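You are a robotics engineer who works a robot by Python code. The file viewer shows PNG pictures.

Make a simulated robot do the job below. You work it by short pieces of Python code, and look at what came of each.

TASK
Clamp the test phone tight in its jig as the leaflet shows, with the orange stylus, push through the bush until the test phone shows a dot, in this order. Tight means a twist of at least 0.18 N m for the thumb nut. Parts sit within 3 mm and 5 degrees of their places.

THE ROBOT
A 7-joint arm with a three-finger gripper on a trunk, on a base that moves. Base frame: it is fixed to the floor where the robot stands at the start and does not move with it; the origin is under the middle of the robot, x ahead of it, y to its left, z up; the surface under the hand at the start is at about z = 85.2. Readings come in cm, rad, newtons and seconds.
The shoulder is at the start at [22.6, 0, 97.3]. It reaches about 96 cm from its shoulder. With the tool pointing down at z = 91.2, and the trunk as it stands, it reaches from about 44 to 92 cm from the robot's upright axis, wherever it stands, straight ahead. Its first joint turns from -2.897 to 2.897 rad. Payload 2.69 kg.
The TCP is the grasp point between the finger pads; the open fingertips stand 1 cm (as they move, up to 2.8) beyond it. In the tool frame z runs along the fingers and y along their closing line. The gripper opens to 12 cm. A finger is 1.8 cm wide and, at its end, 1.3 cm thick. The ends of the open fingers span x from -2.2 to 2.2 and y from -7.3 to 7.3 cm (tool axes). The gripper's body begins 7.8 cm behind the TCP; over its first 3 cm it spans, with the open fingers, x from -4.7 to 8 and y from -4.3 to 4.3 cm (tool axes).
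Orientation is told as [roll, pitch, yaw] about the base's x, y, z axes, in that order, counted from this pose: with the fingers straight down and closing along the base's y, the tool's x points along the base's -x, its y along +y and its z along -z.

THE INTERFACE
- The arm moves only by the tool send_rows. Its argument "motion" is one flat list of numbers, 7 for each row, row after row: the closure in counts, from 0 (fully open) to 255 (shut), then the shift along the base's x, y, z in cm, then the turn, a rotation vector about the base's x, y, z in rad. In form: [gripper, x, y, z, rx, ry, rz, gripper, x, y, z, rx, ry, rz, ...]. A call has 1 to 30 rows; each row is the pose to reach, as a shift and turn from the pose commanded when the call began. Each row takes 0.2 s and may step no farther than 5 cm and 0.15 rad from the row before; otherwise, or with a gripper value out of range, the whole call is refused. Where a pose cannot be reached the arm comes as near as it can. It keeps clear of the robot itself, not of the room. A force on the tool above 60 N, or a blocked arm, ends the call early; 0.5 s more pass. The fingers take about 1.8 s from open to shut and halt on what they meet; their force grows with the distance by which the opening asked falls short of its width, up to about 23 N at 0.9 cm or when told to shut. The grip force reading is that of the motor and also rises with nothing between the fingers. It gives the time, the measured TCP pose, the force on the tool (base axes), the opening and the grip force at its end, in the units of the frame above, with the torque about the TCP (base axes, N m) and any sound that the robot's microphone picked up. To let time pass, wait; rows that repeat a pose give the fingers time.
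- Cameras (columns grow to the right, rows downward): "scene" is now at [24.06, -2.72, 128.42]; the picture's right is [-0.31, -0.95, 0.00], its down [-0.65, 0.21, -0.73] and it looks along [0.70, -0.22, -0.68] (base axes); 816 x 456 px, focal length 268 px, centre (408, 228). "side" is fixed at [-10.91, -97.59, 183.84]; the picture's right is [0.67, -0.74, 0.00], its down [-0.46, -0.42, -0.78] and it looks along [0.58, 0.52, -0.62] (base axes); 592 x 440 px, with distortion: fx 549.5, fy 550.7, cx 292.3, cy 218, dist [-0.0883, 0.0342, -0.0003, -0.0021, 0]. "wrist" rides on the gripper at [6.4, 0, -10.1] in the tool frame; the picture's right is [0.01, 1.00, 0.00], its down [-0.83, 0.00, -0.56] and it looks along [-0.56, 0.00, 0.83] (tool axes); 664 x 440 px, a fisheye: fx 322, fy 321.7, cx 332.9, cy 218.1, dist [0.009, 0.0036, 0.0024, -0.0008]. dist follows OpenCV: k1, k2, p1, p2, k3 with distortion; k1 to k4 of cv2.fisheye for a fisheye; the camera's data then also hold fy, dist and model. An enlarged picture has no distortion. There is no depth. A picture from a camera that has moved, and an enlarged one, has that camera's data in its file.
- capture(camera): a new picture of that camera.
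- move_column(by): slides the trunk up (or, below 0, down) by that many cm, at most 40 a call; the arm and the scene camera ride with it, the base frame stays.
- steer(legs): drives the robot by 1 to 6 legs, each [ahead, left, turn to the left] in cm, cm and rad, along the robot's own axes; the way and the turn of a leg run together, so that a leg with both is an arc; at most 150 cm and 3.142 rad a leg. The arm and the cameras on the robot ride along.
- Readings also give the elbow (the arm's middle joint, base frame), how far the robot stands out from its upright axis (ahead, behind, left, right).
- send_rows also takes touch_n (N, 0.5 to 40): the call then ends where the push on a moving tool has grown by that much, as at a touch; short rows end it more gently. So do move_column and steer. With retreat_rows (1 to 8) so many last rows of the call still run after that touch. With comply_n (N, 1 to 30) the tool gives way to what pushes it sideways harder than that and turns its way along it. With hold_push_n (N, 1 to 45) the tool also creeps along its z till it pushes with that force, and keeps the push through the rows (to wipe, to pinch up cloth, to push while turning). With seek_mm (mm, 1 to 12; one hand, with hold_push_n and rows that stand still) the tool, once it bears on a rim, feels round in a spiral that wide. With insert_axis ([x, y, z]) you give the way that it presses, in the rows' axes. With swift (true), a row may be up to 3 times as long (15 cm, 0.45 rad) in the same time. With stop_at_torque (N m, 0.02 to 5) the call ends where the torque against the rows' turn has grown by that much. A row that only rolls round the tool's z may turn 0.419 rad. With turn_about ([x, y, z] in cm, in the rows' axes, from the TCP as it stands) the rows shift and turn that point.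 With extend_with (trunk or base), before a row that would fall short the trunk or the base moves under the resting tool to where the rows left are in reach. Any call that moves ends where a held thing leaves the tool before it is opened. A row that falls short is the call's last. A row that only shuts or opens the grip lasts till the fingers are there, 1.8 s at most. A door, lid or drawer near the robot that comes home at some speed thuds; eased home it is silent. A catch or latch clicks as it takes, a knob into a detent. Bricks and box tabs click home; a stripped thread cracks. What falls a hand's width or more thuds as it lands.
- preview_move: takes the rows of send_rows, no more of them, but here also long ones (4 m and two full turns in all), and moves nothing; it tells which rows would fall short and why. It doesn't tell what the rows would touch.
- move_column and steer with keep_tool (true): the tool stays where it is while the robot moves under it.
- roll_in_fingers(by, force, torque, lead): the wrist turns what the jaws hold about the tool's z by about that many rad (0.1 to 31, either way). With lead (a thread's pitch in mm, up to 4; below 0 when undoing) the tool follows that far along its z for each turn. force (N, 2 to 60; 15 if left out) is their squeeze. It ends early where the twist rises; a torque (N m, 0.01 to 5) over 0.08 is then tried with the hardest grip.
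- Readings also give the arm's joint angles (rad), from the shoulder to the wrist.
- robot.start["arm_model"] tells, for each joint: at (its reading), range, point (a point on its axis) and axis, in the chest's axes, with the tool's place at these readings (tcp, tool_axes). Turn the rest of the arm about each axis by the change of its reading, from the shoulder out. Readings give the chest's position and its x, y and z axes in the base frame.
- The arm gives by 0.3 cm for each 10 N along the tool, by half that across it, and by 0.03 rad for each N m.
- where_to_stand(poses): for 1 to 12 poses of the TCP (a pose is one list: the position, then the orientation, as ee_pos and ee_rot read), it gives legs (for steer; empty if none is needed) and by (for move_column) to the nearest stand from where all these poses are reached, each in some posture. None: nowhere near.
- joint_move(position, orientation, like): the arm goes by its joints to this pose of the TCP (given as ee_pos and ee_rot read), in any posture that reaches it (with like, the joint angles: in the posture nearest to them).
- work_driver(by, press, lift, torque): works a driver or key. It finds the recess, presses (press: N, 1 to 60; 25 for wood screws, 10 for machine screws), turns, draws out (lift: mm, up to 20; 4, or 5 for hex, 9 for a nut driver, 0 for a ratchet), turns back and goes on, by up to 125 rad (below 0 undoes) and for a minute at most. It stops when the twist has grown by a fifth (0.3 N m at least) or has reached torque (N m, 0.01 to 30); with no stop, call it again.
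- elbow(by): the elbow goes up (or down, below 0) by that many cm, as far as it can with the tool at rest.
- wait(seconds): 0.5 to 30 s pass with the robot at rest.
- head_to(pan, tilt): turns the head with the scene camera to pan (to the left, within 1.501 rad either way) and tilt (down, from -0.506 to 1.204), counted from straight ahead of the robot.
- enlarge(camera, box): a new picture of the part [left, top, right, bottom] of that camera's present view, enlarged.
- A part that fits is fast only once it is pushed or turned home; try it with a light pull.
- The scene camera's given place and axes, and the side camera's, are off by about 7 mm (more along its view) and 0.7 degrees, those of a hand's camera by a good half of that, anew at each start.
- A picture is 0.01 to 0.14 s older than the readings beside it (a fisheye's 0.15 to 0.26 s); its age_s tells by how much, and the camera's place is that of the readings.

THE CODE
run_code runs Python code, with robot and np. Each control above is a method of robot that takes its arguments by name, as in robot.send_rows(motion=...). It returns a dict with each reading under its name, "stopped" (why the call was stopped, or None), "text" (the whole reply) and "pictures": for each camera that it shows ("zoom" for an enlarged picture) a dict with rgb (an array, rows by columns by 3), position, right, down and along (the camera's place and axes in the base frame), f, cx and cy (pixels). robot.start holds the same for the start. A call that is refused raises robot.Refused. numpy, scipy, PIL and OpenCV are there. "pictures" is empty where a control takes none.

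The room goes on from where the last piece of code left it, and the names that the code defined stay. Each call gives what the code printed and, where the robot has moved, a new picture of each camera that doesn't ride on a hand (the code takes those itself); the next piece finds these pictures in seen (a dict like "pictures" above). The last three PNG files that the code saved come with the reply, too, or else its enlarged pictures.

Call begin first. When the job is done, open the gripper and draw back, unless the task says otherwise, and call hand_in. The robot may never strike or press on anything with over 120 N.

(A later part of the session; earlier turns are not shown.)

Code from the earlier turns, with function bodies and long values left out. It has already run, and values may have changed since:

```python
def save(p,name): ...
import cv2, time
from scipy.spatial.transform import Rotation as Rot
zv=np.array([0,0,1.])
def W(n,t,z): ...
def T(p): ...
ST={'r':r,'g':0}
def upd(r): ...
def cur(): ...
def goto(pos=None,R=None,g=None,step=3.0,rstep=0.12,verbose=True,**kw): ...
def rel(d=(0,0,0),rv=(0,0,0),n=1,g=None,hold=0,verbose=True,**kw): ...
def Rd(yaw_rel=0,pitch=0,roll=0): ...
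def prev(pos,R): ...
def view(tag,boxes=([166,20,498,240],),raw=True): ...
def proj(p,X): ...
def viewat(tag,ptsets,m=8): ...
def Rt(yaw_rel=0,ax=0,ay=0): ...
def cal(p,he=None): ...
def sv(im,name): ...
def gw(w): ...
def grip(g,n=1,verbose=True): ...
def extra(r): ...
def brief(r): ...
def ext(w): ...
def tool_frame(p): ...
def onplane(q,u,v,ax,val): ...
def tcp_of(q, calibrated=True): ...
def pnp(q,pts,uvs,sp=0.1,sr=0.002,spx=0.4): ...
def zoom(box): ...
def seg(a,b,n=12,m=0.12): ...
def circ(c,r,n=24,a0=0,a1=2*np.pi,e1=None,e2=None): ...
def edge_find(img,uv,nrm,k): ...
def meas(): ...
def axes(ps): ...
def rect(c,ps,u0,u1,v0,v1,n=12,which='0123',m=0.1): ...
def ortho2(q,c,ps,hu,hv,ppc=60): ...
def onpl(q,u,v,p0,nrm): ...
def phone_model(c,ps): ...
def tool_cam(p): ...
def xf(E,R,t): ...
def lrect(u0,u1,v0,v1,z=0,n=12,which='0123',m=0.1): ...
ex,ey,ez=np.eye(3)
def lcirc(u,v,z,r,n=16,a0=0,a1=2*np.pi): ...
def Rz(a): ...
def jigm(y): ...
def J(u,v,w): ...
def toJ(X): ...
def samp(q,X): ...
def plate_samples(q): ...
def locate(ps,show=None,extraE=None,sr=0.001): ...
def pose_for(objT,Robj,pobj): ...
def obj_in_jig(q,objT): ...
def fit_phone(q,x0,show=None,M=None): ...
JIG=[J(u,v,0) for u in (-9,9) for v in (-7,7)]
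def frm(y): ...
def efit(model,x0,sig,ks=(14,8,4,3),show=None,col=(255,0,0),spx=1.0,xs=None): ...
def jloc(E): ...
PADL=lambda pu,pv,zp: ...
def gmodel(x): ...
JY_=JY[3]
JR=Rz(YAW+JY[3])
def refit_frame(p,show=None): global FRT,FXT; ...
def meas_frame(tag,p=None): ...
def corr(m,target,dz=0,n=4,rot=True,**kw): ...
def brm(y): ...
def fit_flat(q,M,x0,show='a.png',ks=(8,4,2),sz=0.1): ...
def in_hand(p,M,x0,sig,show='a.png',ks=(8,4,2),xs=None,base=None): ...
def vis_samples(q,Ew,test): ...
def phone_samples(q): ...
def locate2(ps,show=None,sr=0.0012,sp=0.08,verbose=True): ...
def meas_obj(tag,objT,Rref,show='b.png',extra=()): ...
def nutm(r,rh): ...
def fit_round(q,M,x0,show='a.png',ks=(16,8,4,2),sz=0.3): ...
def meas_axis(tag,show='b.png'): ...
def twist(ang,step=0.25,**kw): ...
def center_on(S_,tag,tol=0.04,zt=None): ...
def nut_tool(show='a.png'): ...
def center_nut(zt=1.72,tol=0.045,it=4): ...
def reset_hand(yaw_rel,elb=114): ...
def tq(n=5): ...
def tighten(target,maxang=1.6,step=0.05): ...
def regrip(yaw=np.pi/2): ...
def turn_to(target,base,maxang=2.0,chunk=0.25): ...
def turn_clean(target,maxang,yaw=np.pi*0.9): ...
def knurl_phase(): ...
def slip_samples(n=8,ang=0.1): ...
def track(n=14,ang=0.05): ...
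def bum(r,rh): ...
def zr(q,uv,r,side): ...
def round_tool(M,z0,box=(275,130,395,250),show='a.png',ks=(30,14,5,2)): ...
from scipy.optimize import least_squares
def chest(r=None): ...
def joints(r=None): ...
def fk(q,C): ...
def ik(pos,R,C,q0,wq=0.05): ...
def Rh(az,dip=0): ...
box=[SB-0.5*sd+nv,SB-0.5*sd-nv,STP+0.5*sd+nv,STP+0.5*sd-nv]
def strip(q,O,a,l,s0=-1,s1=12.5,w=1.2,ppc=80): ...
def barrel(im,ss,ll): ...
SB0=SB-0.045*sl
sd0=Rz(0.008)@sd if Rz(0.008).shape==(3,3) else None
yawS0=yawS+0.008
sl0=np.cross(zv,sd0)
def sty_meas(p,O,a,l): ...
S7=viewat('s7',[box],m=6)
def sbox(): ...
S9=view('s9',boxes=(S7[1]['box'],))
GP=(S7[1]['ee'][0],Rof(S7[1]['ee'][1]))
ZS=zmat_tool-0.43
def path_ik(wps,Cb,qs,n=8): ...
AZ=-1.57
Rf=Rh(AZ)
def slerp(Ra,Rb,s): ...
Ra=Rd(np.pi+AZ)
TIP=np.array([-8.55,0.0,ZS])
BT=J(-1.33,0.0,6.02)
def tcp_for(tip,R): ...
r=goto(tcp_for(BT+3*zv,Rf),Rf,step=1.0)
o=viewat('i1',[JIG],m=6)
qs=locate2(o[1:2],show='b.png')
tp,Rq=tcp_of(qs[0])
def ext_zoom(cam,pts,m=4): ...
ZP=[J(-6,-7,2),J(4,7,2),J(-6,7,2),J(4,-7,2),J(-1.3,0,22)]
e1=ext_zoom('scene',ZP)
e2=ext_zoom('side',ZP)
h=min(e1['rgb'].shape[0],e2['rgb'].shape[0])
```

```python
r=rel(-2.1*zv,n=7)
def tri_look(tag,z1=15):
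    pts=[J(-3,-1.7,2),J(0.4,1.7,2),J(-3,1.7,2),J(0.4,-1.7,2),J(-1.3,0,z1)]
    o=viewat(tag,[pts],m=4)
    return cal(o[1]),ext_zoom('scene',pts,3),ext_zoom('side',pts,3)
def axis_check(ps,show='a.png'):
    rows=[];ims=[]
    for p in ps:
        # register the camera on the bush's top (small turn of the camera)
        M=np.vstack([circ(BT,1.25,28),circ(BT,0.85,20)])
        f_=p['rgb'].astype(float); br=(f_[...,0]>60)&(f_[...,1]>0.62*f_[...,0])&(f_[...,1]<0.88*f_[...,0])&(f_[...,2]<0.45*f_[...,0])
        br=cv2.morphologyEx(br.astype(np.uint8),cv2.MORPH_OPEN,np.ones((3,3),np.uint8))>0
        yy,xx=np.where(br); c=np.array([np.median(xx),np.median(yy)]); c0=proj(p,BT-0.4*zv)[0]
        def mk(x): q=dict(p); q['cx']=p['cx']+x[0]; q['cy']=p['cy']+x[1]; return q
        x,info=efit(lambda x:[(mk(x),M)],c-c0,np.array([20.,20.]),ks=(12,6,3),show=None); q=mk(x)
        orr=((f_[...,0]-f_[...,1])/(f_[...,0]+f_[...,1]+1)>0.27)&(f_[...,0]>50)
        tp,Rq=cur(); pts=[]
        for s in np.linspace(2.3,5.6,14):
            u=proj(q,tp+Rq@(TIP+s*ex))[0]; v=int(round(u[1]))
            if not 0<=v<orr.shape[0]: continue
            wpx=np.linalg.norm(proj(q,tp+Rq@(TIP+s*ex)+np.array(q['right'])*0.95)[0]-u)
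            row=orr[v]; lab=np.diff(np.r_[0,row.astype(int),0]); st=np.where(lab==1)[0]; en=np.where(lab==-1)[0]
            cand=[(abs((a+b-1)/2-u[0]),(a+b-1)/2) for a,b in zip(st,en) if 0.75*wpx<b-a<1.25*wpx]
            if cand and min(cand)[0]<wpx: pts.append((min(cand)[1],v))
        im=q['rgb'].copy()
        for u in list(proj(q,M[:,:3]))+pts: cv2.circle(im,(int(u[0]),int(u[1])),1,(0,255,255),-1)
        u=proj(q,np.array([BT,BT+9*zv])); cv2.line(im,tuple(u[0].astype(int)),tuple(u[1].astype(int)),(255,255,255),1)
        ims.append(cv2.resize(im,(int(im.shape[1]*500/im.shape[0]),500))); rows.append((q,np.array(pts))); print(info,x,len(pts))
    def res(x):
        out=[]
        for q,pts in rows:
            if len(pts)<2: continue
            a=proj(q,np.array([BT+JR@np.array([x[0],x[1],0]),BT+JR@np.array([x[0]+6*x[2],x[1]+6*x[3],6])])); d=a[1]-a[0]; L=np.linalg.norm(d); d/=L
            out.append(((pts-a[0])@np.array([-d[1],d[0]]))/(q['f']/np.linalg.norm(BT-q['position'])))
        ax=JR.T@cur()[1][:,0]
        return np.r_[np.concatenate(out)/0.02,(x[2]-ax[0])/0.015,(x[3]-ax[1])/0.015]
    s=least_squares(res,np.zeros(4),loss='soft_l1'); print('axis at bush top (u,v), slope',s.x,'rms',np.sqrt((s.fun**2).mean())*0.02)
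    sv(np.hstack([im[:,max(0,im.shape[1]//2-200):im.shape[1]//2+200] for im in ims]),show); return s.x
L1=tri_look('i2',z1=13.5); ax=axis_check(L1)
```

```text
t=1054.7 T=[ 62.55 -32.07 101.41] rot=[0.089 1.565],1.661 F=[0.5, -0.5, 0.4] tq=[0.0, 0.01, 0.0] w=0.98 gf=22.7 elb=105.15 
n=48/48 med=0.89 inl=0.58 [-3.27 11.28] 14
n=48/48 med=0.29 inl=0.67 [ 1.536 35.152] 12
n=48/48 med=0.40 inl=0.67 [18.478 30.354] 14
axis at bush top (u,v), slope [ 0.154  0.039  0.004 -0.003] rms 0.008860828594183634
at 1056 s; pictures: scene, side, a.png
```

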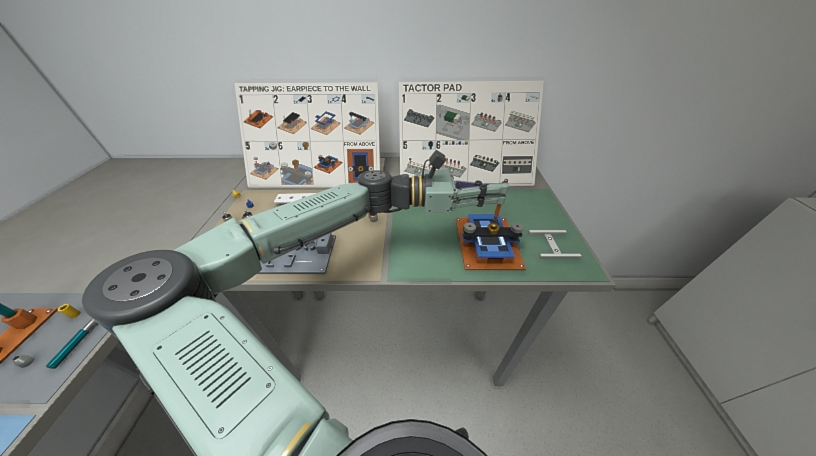

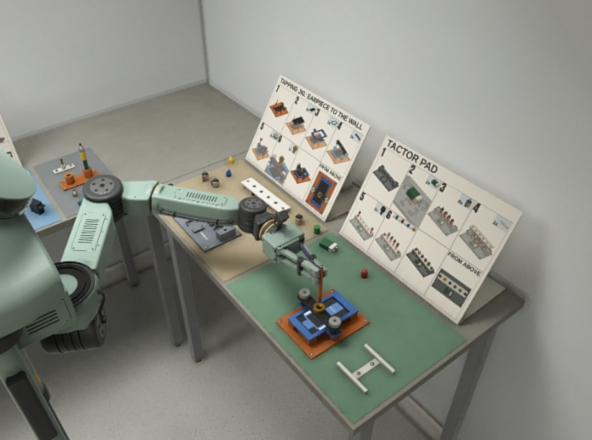

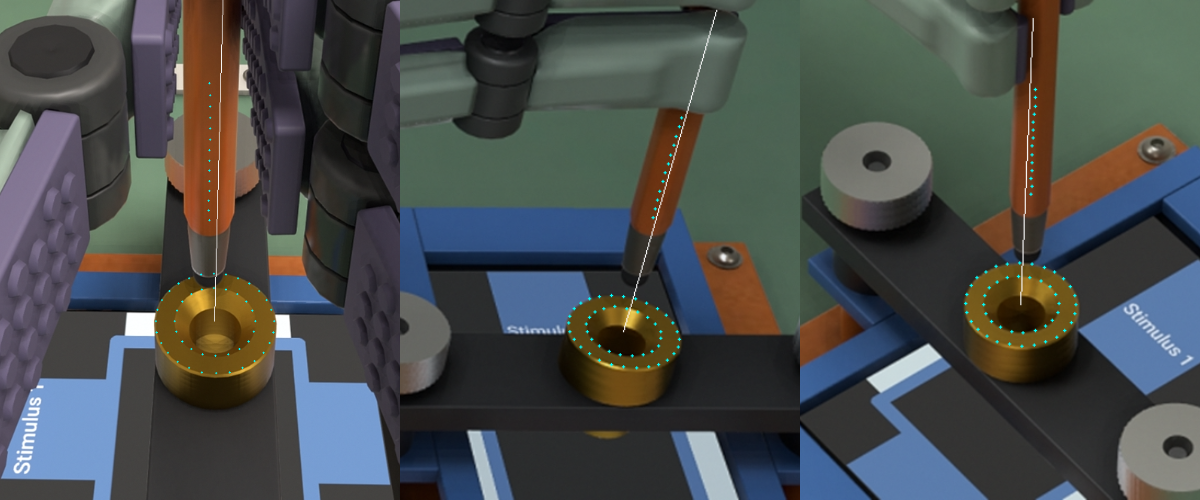

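```python
r=rel(JR@np.array([-ax[0],-ax[1],-0.6]),n=4,touch_n=2.5)
r=rel(-1.3*zv,n=10,touch_n=2.5)
L2=tri_look('i3',z1=13.5); ax=axis_check(L2); print(brief(ST['r']),joints())
DP=[J(-5,-3,2),J(-5,3,2),J(0,-3,5),J(0,3,5)]
d0=ext_zoom('scene',DP,1); save(d0,'b.png')
```

```text
t=1056.7 T=[ 62.44 -32.11 100.81] rot=[-0.014  1.565],1.558 F=[-0.4, 0.1, -0.3] tq=[0.02, 0.0, 0.0] w=0.98 gf=22.8 elb=104.76 
t=1059.0 T=[ 62.38 -32.12  99.63] rot=[0.081 1.567],1.654 F=[0.2, 0.1, -0.3] tq=[0.03, 0.0, -0.01] w=0.98 gf=22.9 elb=103.95 
n=46/48 med=0.59 inl=0.65 [11.396 15.621] 13
n=45/48 med=0.72 inl=0.64 [ 1.913 36.878] 12
n=38/48 med=1.74 inl=0.37 [ 2.361 37.707] 14
axis at bush top (u,v), slope [-0.075  0.257  0.039 -0.149] rms 0.17929780686293215
t=1059.8 T=[ 62.37 -32.12  99.63] rot=[0.035 1.564],1.606 F=[0.03, 0.05, -0.16] tq=[-0.03, 0.03, 0.0] w=0.98 gf=22.3 elb=103.89  [-1.08   1.649  1.674  1.897 -0.161  0.764  1.74 ]
at 1060 s; pictures: scene, side, a.png, b.png
```

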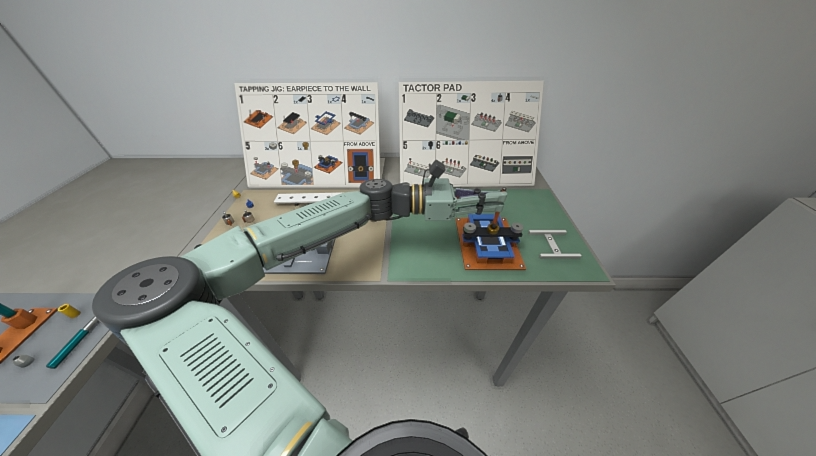

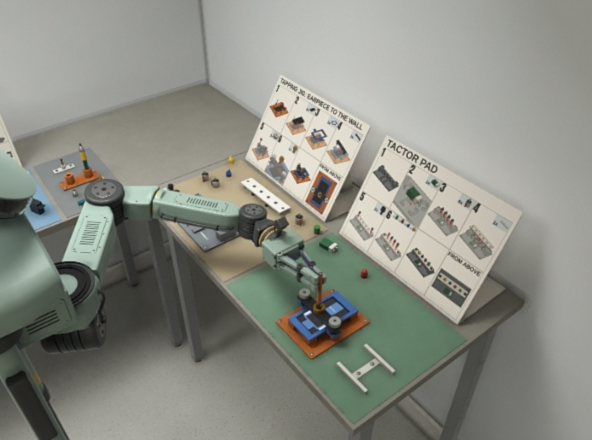

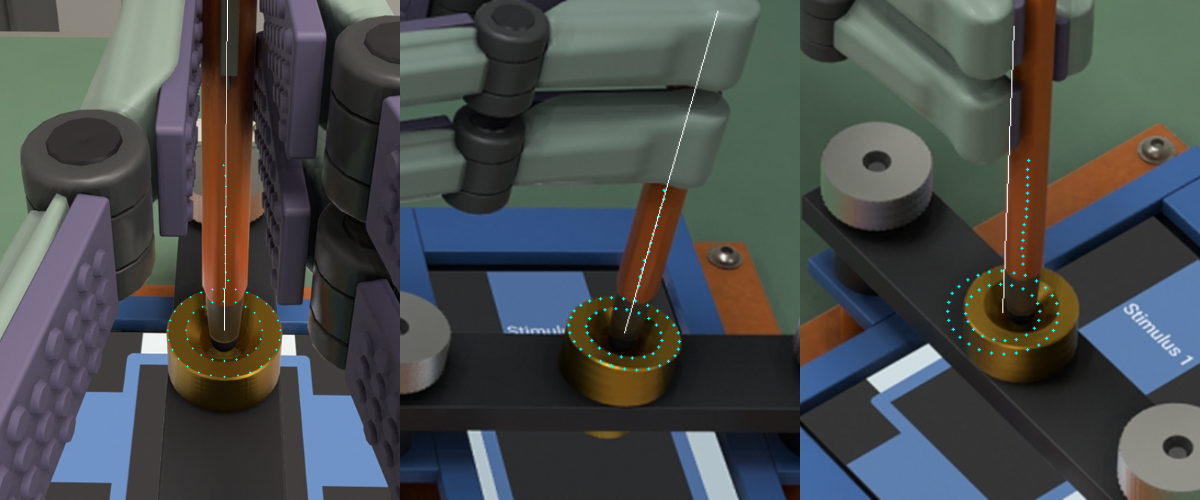

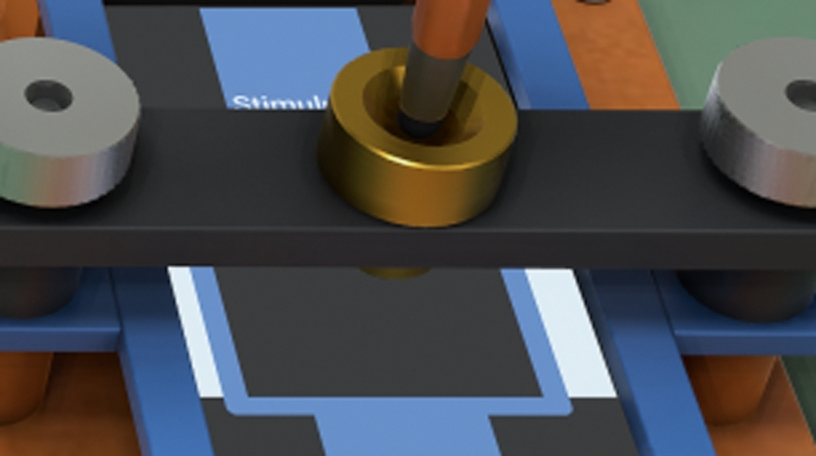

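```python
r=rel(-1.4*zv,n=14,touch_n=2.5)
if not r['stopped']: r=rel(-1.2*zv,n=12,touch_n=2.5)
r=upd(robot.wait(seconds=0.8)); print(brief(r))
d1=ext_zoom('scene',DP,1); save(d1,'b.png')
o=viewat('i4',[[J(-5,-3,2),J(3,3,2),J(-5,3,2),J(3,-3,2),J(-1.3,0,13.5)]],m=4); save(o[1],'a.png')
```

```text
t=1062.8 T=[ 62.4  -32.22  98.05] rot=[-0.003  1.565],1.569 F=[-0.3, 0.4, -0.1] tq=[0.04, 0.01, -0.01] w=0.98 gf=22.7 elb=103.18 
t=1065.5 T=[ 62.33 -32.16  97.01] rot=[0.07  1.564],1.643 F=[-0.5, 0.8, 0.1] tq=[-0.01, 0.0, -0.01] w=0.98 gf=23.1 elb=102.51 
t=1066.3 T=[ 62.34 -32.16  97.02] rot=[0.031 1.566],1.603 F=[0.0, 0.13, -0.33] tq=[-0.02, 0.03, -0.03] w=0.98 gf=23.5 elb=102.51
at 1067 s; pictures: scene, side, b.png, a.png
```

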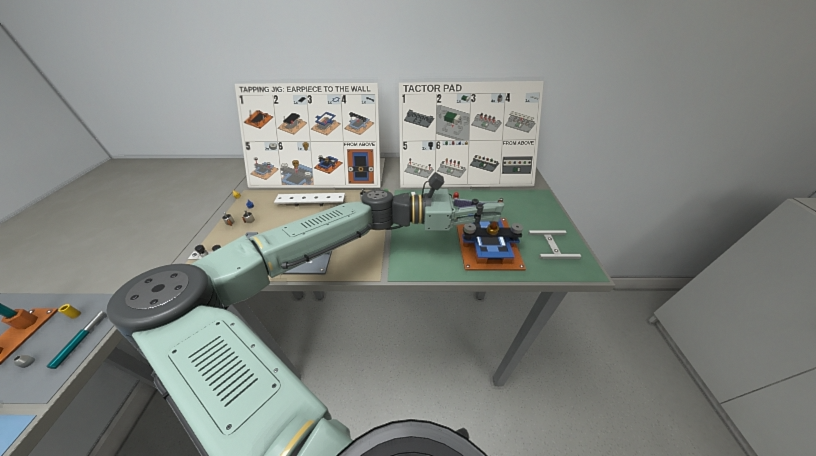

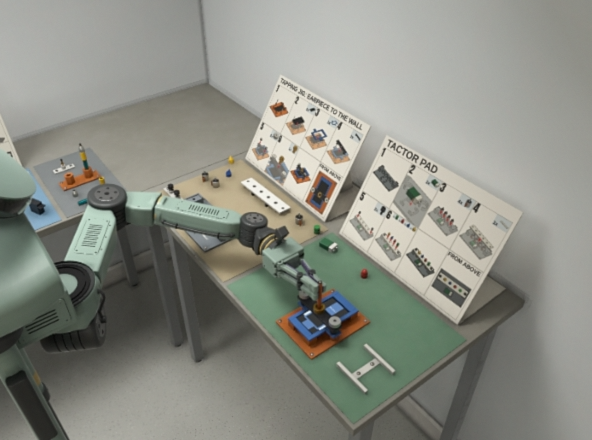

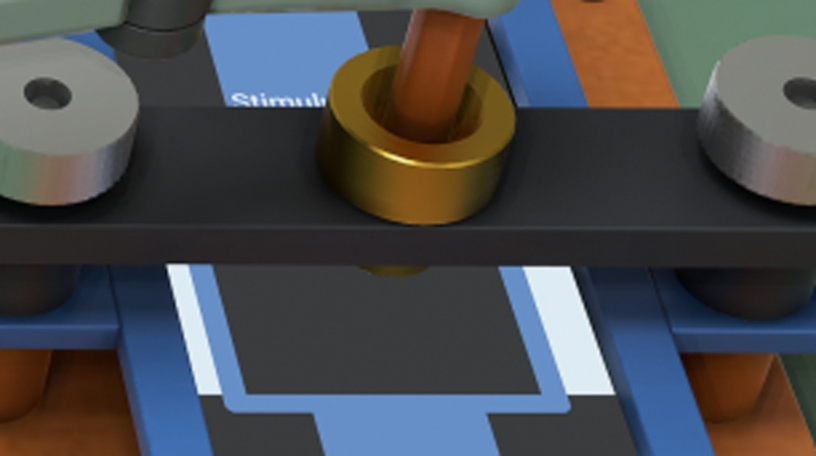

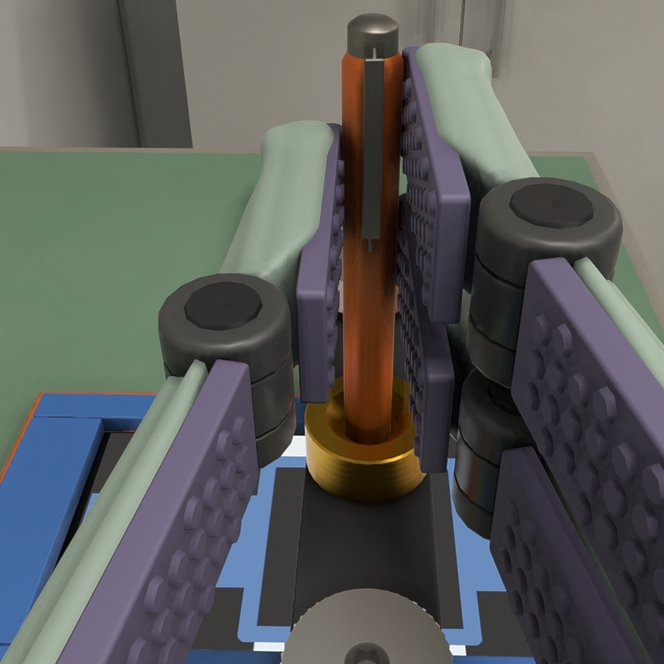

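```python
r=rel(-0.9*zv,n=25,touch_n=2.0)
r=upd(robot.wait(seconds=0.8)); print(brief(r))
d2=ext_zoom('scene',DP,1); save(d2,'b.png')
p=robot.enlarge(camera='side',box=[290,295,350,340])['pictures']['zoom']; save(p,'c.png')
o=viewat('i5',[[J(-5,-3,2),J(3,3,2),J(-5,3,2),J(3,-3,2),J(-1.3,0,13.5)]],m=4); save(o[1],'a.png')
```

```text
t=1072.5 T=[ 62.43 -32.08  96.17] rot=[0.135 1.564],1.707 F=[-0.2, -0.8, 1.8] tq=[-0.03, 0.01, -0.03] w=0.98 gf=22.9 elb=102.04 stopped in row 25: the force on the tool changed by as much as was asked; the commanded pose now lies on the row's line, as far along as the tool got
t=1073.3 T=[ 62.43 -32.08  96.17] rot=[0.104 1.566],1.675 F=[-0.39, 0.24, 0.62] tq=[-0.01, 0.01, 0.0] w=0.98 gf=22.8 elb=102.04
at 1074 s; pictures: scene, side, b.png, c.png, a.png
```

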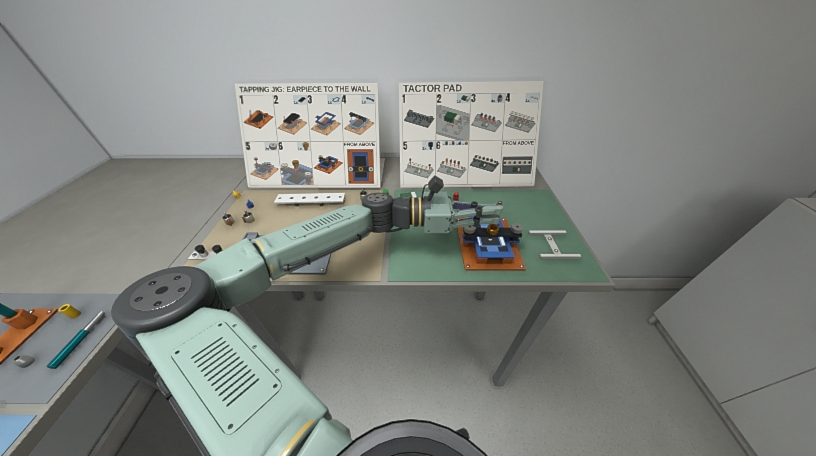

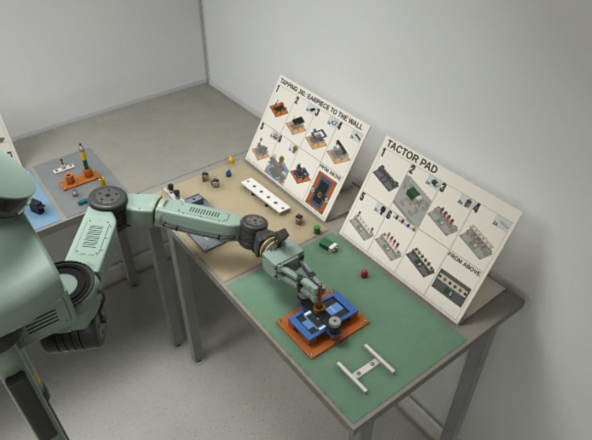

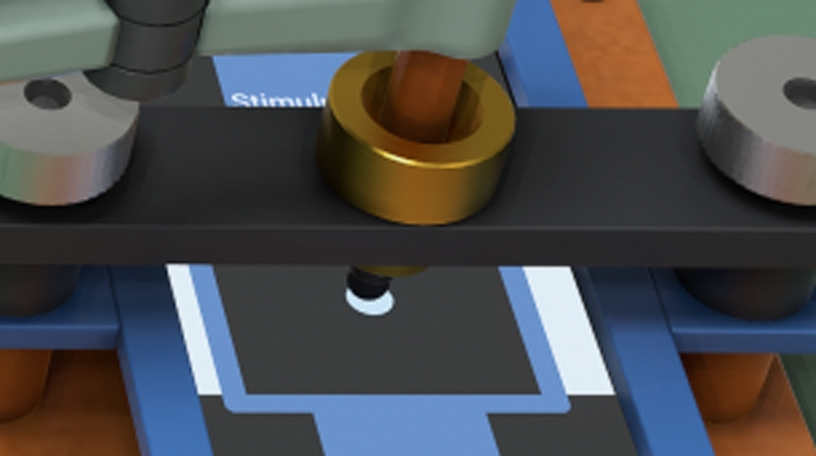

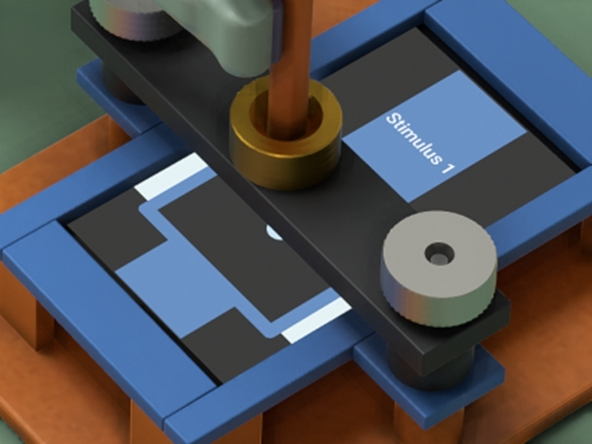

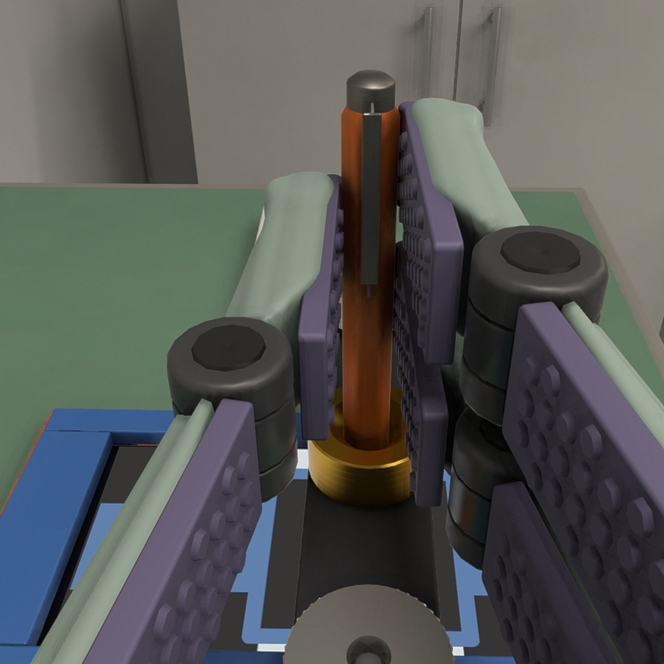

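```python
r=rel(1.5*zv,n=10,touch_n=4)
r=rel(3.5*zv,n=14,touch_n=4)
r=rel(5*zv,n=5)
r=upd(robot.wait(seconds=3)); print(brief(r))
d3=ext_zoom('scene',DP,1); save(d3,'b.png')
p=robot.enlarge(camera='side',box=[290,295,350,340])['pictures']['zoom']; save(p,'c.png')
S10=view('s10',boxes=(S7[1]['box'],)); sv(np.hstack([S9[1]['rgb'],S10[1]['rgb']]),'a.png')
```

```text
t=1077.0 T=[ 62.32 -32.2   97.73] rot=[0.038 1.565],1.610 F=[1.3, -0.1, -0.6] tq=[0.01, -0.02, 0.01] w=0.98 gf=22.9 elb=102.85 
t=1080.2 T=[ 62.49 -32.12 101.09] rot=[0.002 1.565],1.573 F=[0.2, -0.5, -0.2] tq=[0.01, -0.01, -0.01] w=0.98 gf=23.5 elb=104.39 
t=1081.6 T=[ 62.35 -32.18 106.11] rot=[0.012 1.563],1.585 F=[0.3, 0.7, -0.2] tq=[0.02, 0.04, -0.03] w=0.98 gf=23.2 elb=107.72 
t=1084.6 T=[ 62.35 -32.18 106.16] rot=[0.03  1.564],1.599 F=[0.14, -0.14, -0.22] tq=[-0.02, -0.03, -0.01] w=0.98 gf=22.9 elb=107.72
at 1085 s; pictures: scene, side, b.png, c.png, a.png
```

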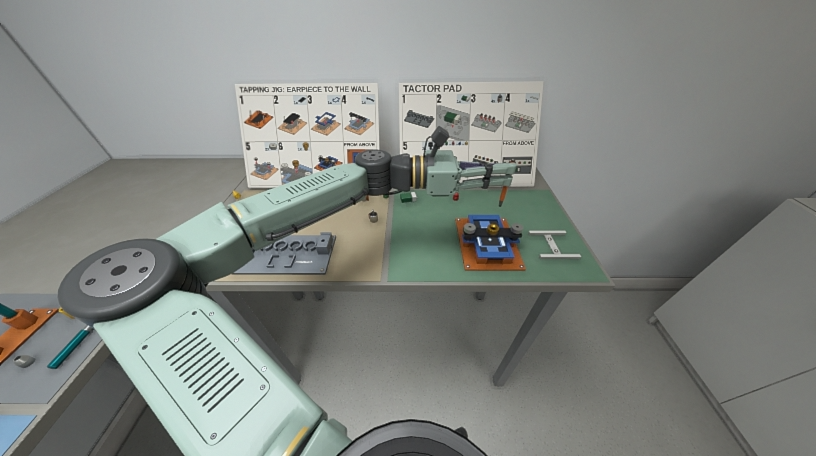

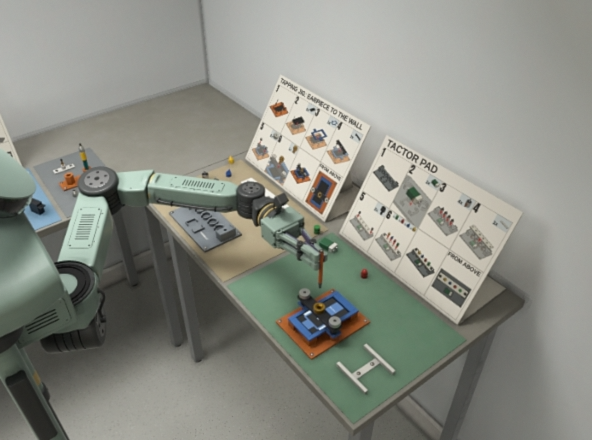

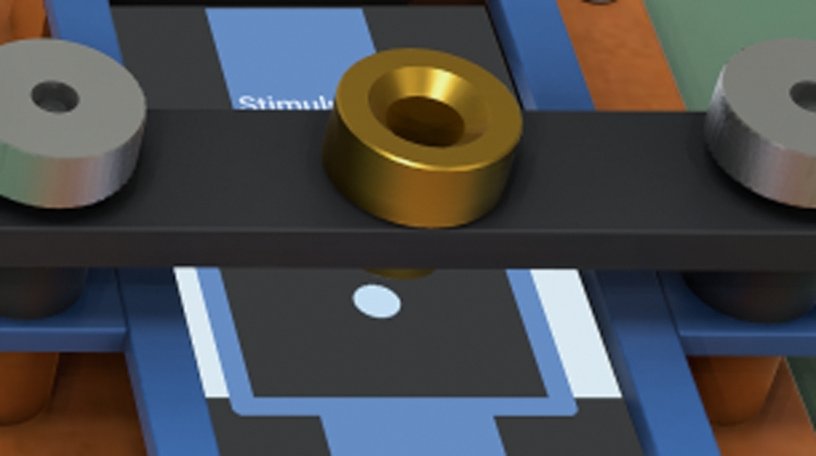

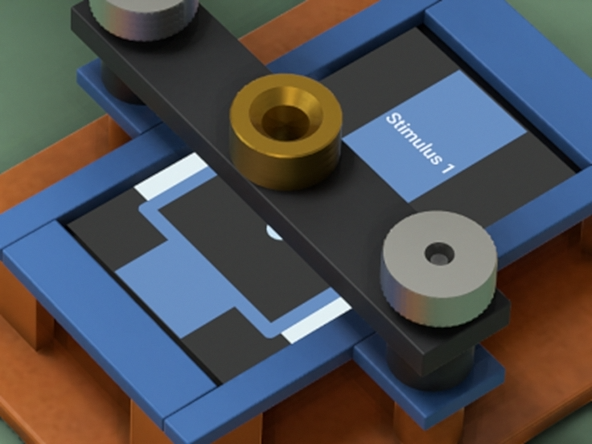

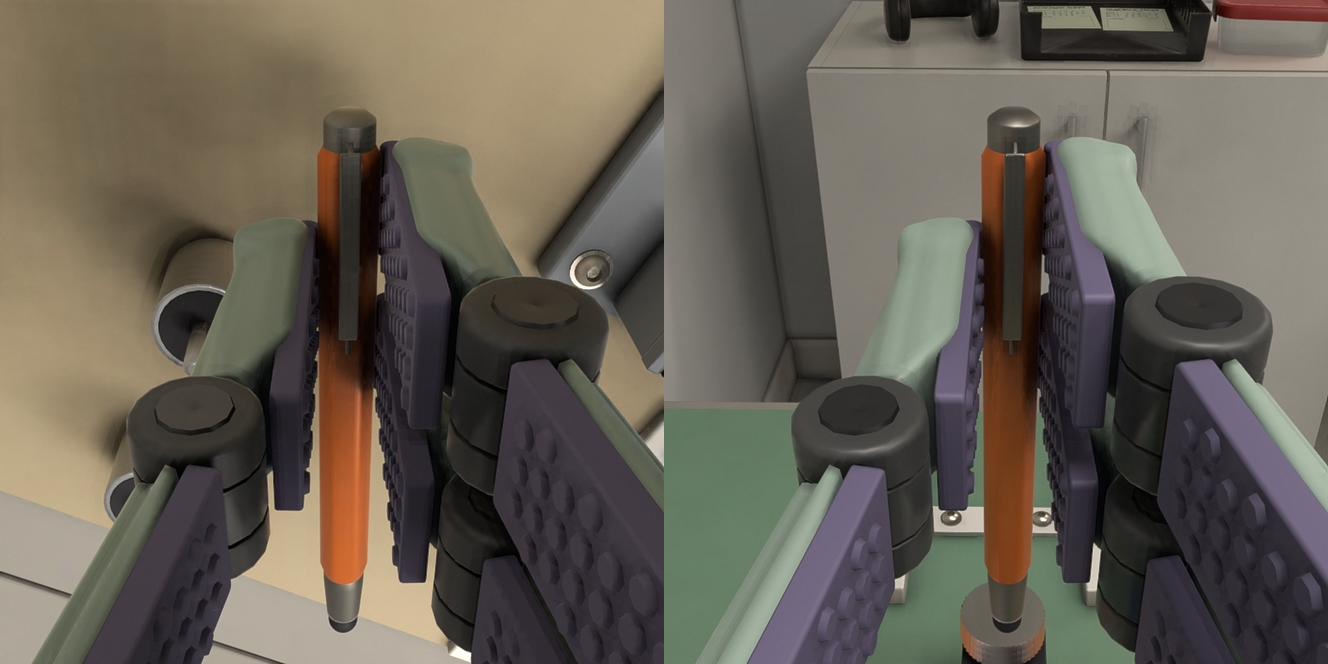

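```python
r=goto(W(60,-22,110),Rf,step=2.0)
for s in (0.67,0.34,0.0):
    r=goto(W(56+4*s,-22*s,104+6*s),slerp(Ra,Rf,s),rstep=0.08); print(joints(),np.round(T(r['elbow'])))
    if r['stopped'] or 'out of reach' in r['text']: break
else:
    r=goto(W(51,22,103),Rd(yawS0)); print(joints(),np.round(T(r['elbow'])))
```

```text
t=1087.0 T=[ 60.08 -22.12 110.05] rot=[2.798 1.57 ],-1.918 F=[-0.1, -0.6, 0.1] tq=[0.03, 0.01, 0.0] w=0.98 gf=22.6 elb=109.63 
t=1088.9 T=[ 58.59 -14.53 107.97] rot=[-0.004  1.058],1.571 F=[-0.2, 0.2, 0.9] tq=[0.0, -0.01, 0.0] w=0.98 gf=23.0 elb=114.56 
[-1.393  1.92   1.389  1.758  0.206  1.262  1.264] [ 25.  17. 115.]
t=1090.7 T=[ 57.36  -7.54 106.23] rot=[0.002 0.533],1.572 F=[-0.5, 0.2, 0.5] tq=[0.02, 0.01, 0.0] w=0.98 gf=23.0 elb=115.58 
[-1.365  1.932  1.229  1.705  0.681  1.581  1.04 ] [ 25.  17. 116.]
t=1092.6 T=[ 56.1   -0.11 103.79] rot=[0.003 0.   ],1.571 F=[0.1, 0.0, -0.9] tq=[0.01, -0.01, -0.01] w=0.98 gf=22.6 elb=117.59 
[-1.361  1.993  1.21   1.787  1.066  1.801  1.005] [ 25.  16. 118.]
t=1094.7 T=[ 50.97  22.12 103.2 ] rot=[-0.003  0.001],2.035 F=[-0.1, -0.5, -0.7] tq=[0.01, -0.02, 0.02] w=0.98 gf=23.5 elb=114.89 
[-1.623  1.925  1.283  1.506  1.22   1.862  1.117] [ 17.  18. 115.]
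at 1095 s; pictures: scene, side
```

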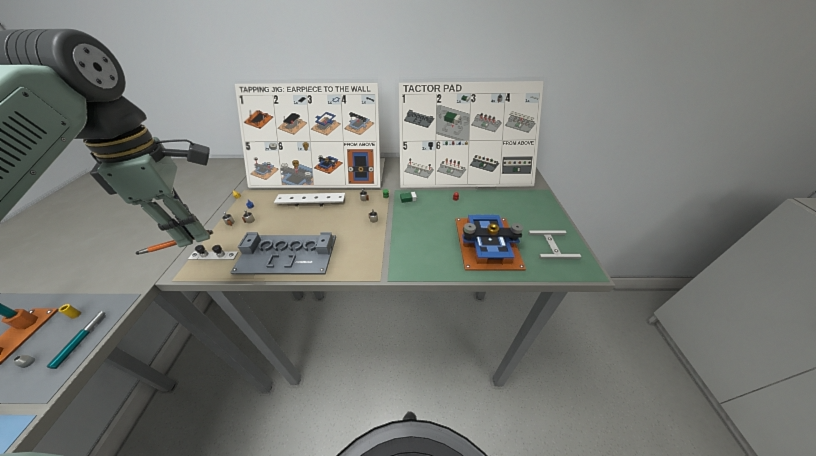

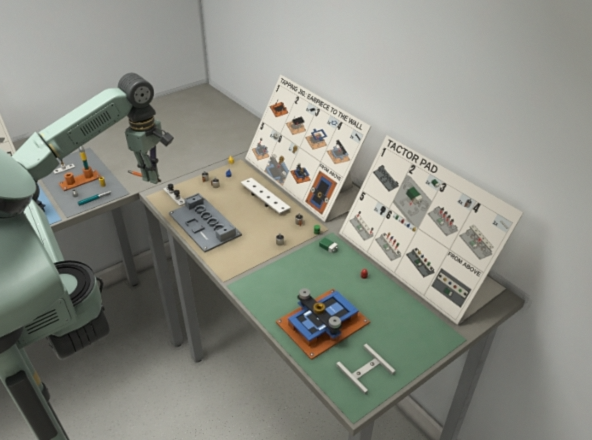

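```python
r=upd(robot.steer(legs=[[17,0,0]])); print(brief(r))
r=goto(GP[0]+9*zv,GP[1],step=2.0)
r=goto(GP[0]+5*zv,GP[1],step=1.0)
S11=view('s11',boxes=(S7[1]['box'],)); sv(np.hstack([S9[1]['rgb'],S11[1]['rgb']]),'a.png')
```

```text
t=1096.4 T=[ 67.79  22.39 103.1 ] rot=[-0.003  0.001],2.036 F=[-0.8, 0.0, 0.5] tq=[0.04, 0.04, 0.0] w=0.98 gf=22.9 elb=115.21 
t=1097.6 T=[72.04 24.15 96.96] rot=[0.002 0.   ],2.038 F=[0.8, -0.1, 0.8] tq=[-0.04, -0.05, 0.0] w=0.98 gf=23.2 elb=112.53 
t=1099.0 T=[71.89 24.23 93.05] rot=[ 0.011 -0.005],2.036 F=[-0.7, -0.1, -0.2] tq=[-0.01, 0.02, -0.02] w=0.98 gf=23.1 elb=110.3
at 1100 s; pictures: scene, side, a.png
```

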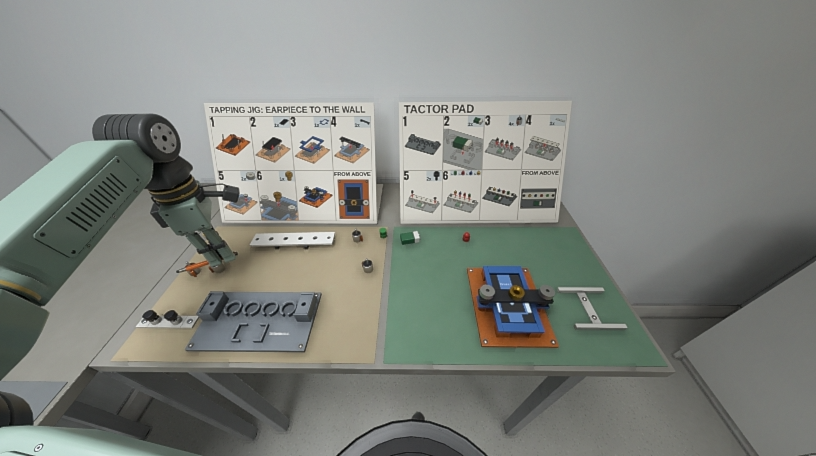

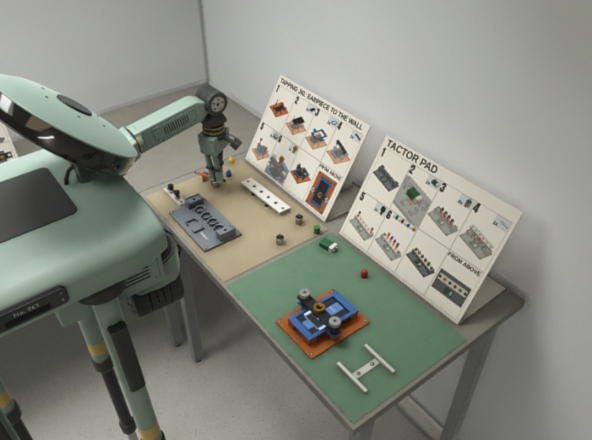

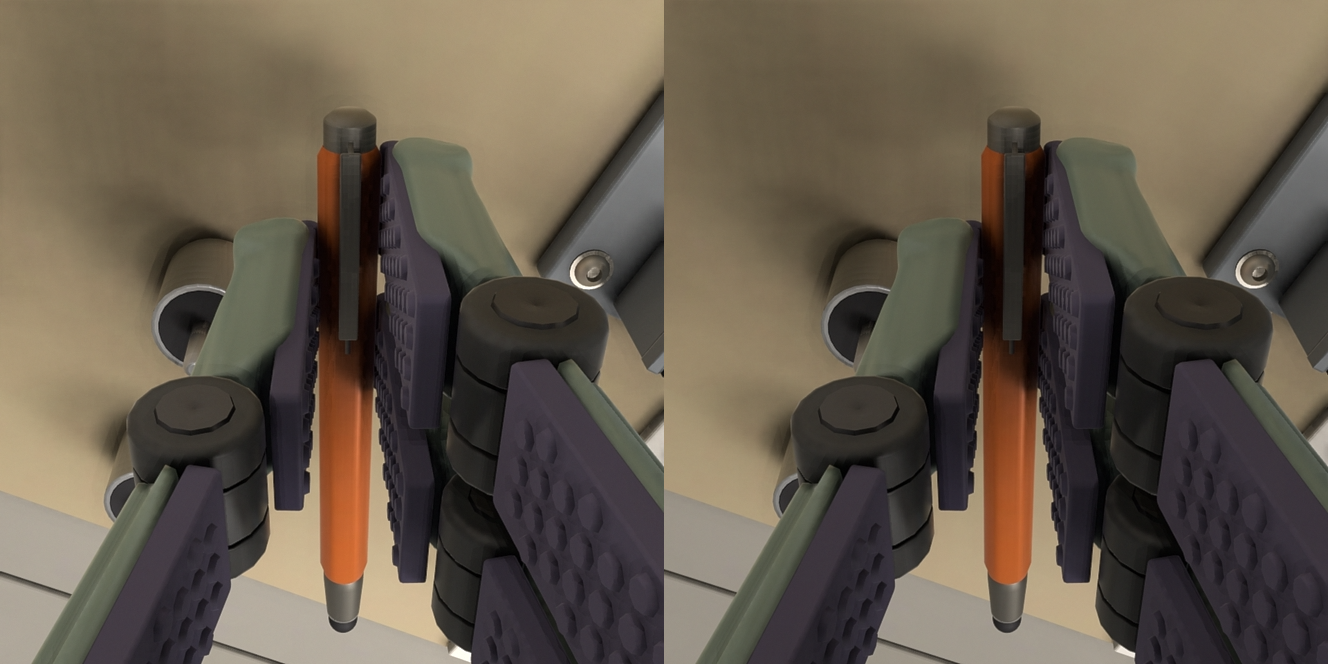

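```python
r=goto(GP[0]+0.7*zv,GP[1],step=0.6,touch_n=4)
if not r['stopped']:
    r=rel(-0.9*zv,n=20,touch_n=2.0)
    print('z',r['ee_pos'][2])
    if abs(r['ee_pos'][2]-GP[0][2])<0.25:
        r=grip(gw(0.8),2); r=grip(gw(1.3),2); r=rel(0.12*zv,n=1,g=gw(1.9),hold=2)
        r=rel(1.5*zv,n=4); r=rel(6*zv,n=4)
        o=viewat('s12',[box],m=10); save(o[1],'a.png'); pf,q,im=sty_meas(o[1],SB0,sd0,sl0)
```

```text
t=1102.1 T=[71.84 24.06 88.63] rot=[0.003 0.   ],2.036 F=[-0.5, -0.3, -0.1] tq=[0.0, 0.02, 0.0] w=0.98 gf=22.4 elb=108.06 
t=1105.9 T=[71.91 24.12 88.04] rot=[0.003 0.   ],2.036 F=[-0.1, -0.5, 0.5] tq=[0.01, 0.0, 0.03] w=0.98 gf=22.9 elb=107.68 stopped in row 17: the force on the tool changed by as much as was asked; the commanded pose now lies on the row's line, as far along as the tool got
z 88.04
t=1106.5 T=[71.71 24.23 87.94] rot=[ 0.003 -0.001],2.036 F=[0.06, -0.02, 0.14] tq=[0.03, 0.01, -0.02] w=0.98 gf=3.9 elb=107.63 
t=1107.1 T=[71.72 24.22 87.95] rot=[0.003 0.   ],2.036 F=[0.13, -0.15, -0.05] tq=[-0.03, 0.01, -0.04] w=1.25 gf=0.2 elb=107.63 
t=1107.8 T=[71.71 24.2  88.14] rot=[0.003 0.   ],2.036 F=[0.4, -0.14, -0.4] tq=[-0.02, 0.02, -0.01] w=1.87 gf=0.1 elb=107.91 
t=1109.0 T=[71.76 24.1  89.77] rot=[0.001 0.   ],2.036 F=[-0.6, 0.2, 0.0] tq=[0.03, -0.02, 0.01] w=1.87 gf=0.1 elb=108.42 
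t=1110.2 T=[71.65 24.17 95.62] rot=[0.003 0.   ],2.036 F=[0.3, -0.1, -0.2] tq=[-0.01, 0.01, -0.03] w=1.87 gf=0.2 elb=111.57 
range 0.60625 9.60625 mid fit [0.006 0.154] width 0.9375
at 1111 s; pictures: scene, side, a.png
```

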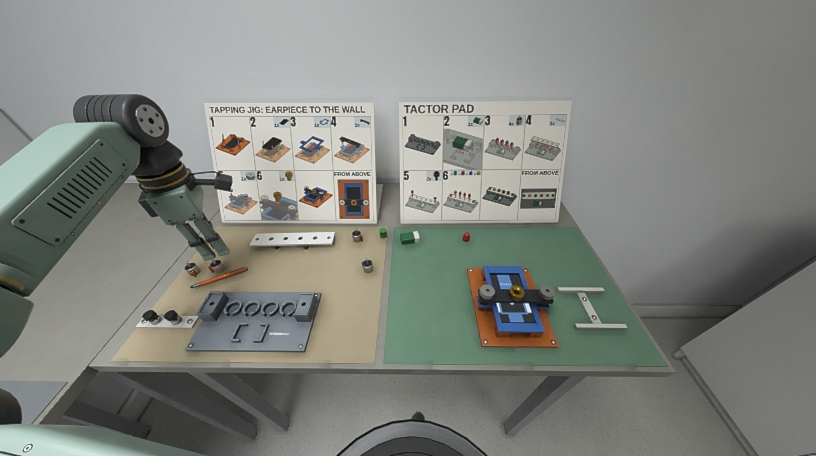

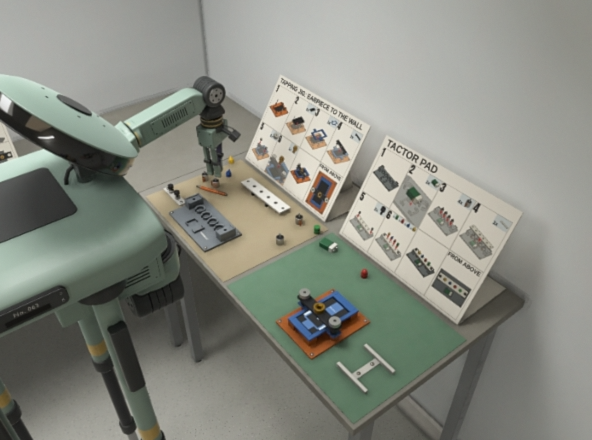

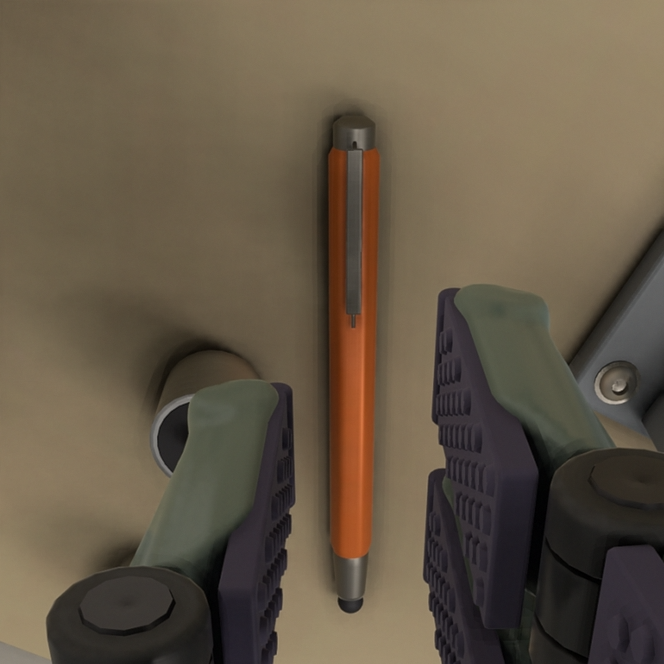

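```python
r=goto(W(68,20,105),Rd(1.7),g=0)
p=robot.enlarge(camera='scene',box=[200,98,380,228])['pictures']['zoom']; save(p,'a.png')
r=goto(W(68,-10,105),Rd(0.9))
r=goto(W(68,-34.5,105),Rd(JY_))
o1=viewat('f1',[JIG],m=6)
r=goto(W(60,-36,100),Rt(JY_,0,0))
o2=viewat('f2',[JIG],m=6)
sv(np.hstack([o1[1]['rgb'],o2[1]['rgb']]),'b.png')
```

```text
t=1112.4 T=[ 67.74  19.96 105.22] rot=[-0.004  0.004],1.699 F=[-0.1, -0.1, -0.6] tq=[-0.01, -0.01, 0.01] w=10.9 gf=0.0 elb=115.68 
t=1114.9 T=[ 68.49  -9.99 104.7 ] rot=[ 0.002 -0.006],0.903 F=[-0.5, 0.0, -0.6] tq=[-0.05, 0.0, 0.0] w=12.02 gf=0.2 elb=117.42 
t=1117.2 T=[ 67.86 -34.56 105.03] rot=[0.005 0.007],-0.019 F=[-0.3, 0.1, -0.2] tq=[0.01, -0.02, -0.01] w=12.02 gf=0.0 elb=119.6 
t=1119.1 T=[ 59.88 -35.83 100.04] rot=[ 0.001 -0.007],-0.014 F=[0.3, 0.7, 0.3] tq=[-0.01, 0.0, 0.01] w=12.02 gf=0.0 elb=117.83
at 1120 s; pictures: scene, side, a.png, b.png
```

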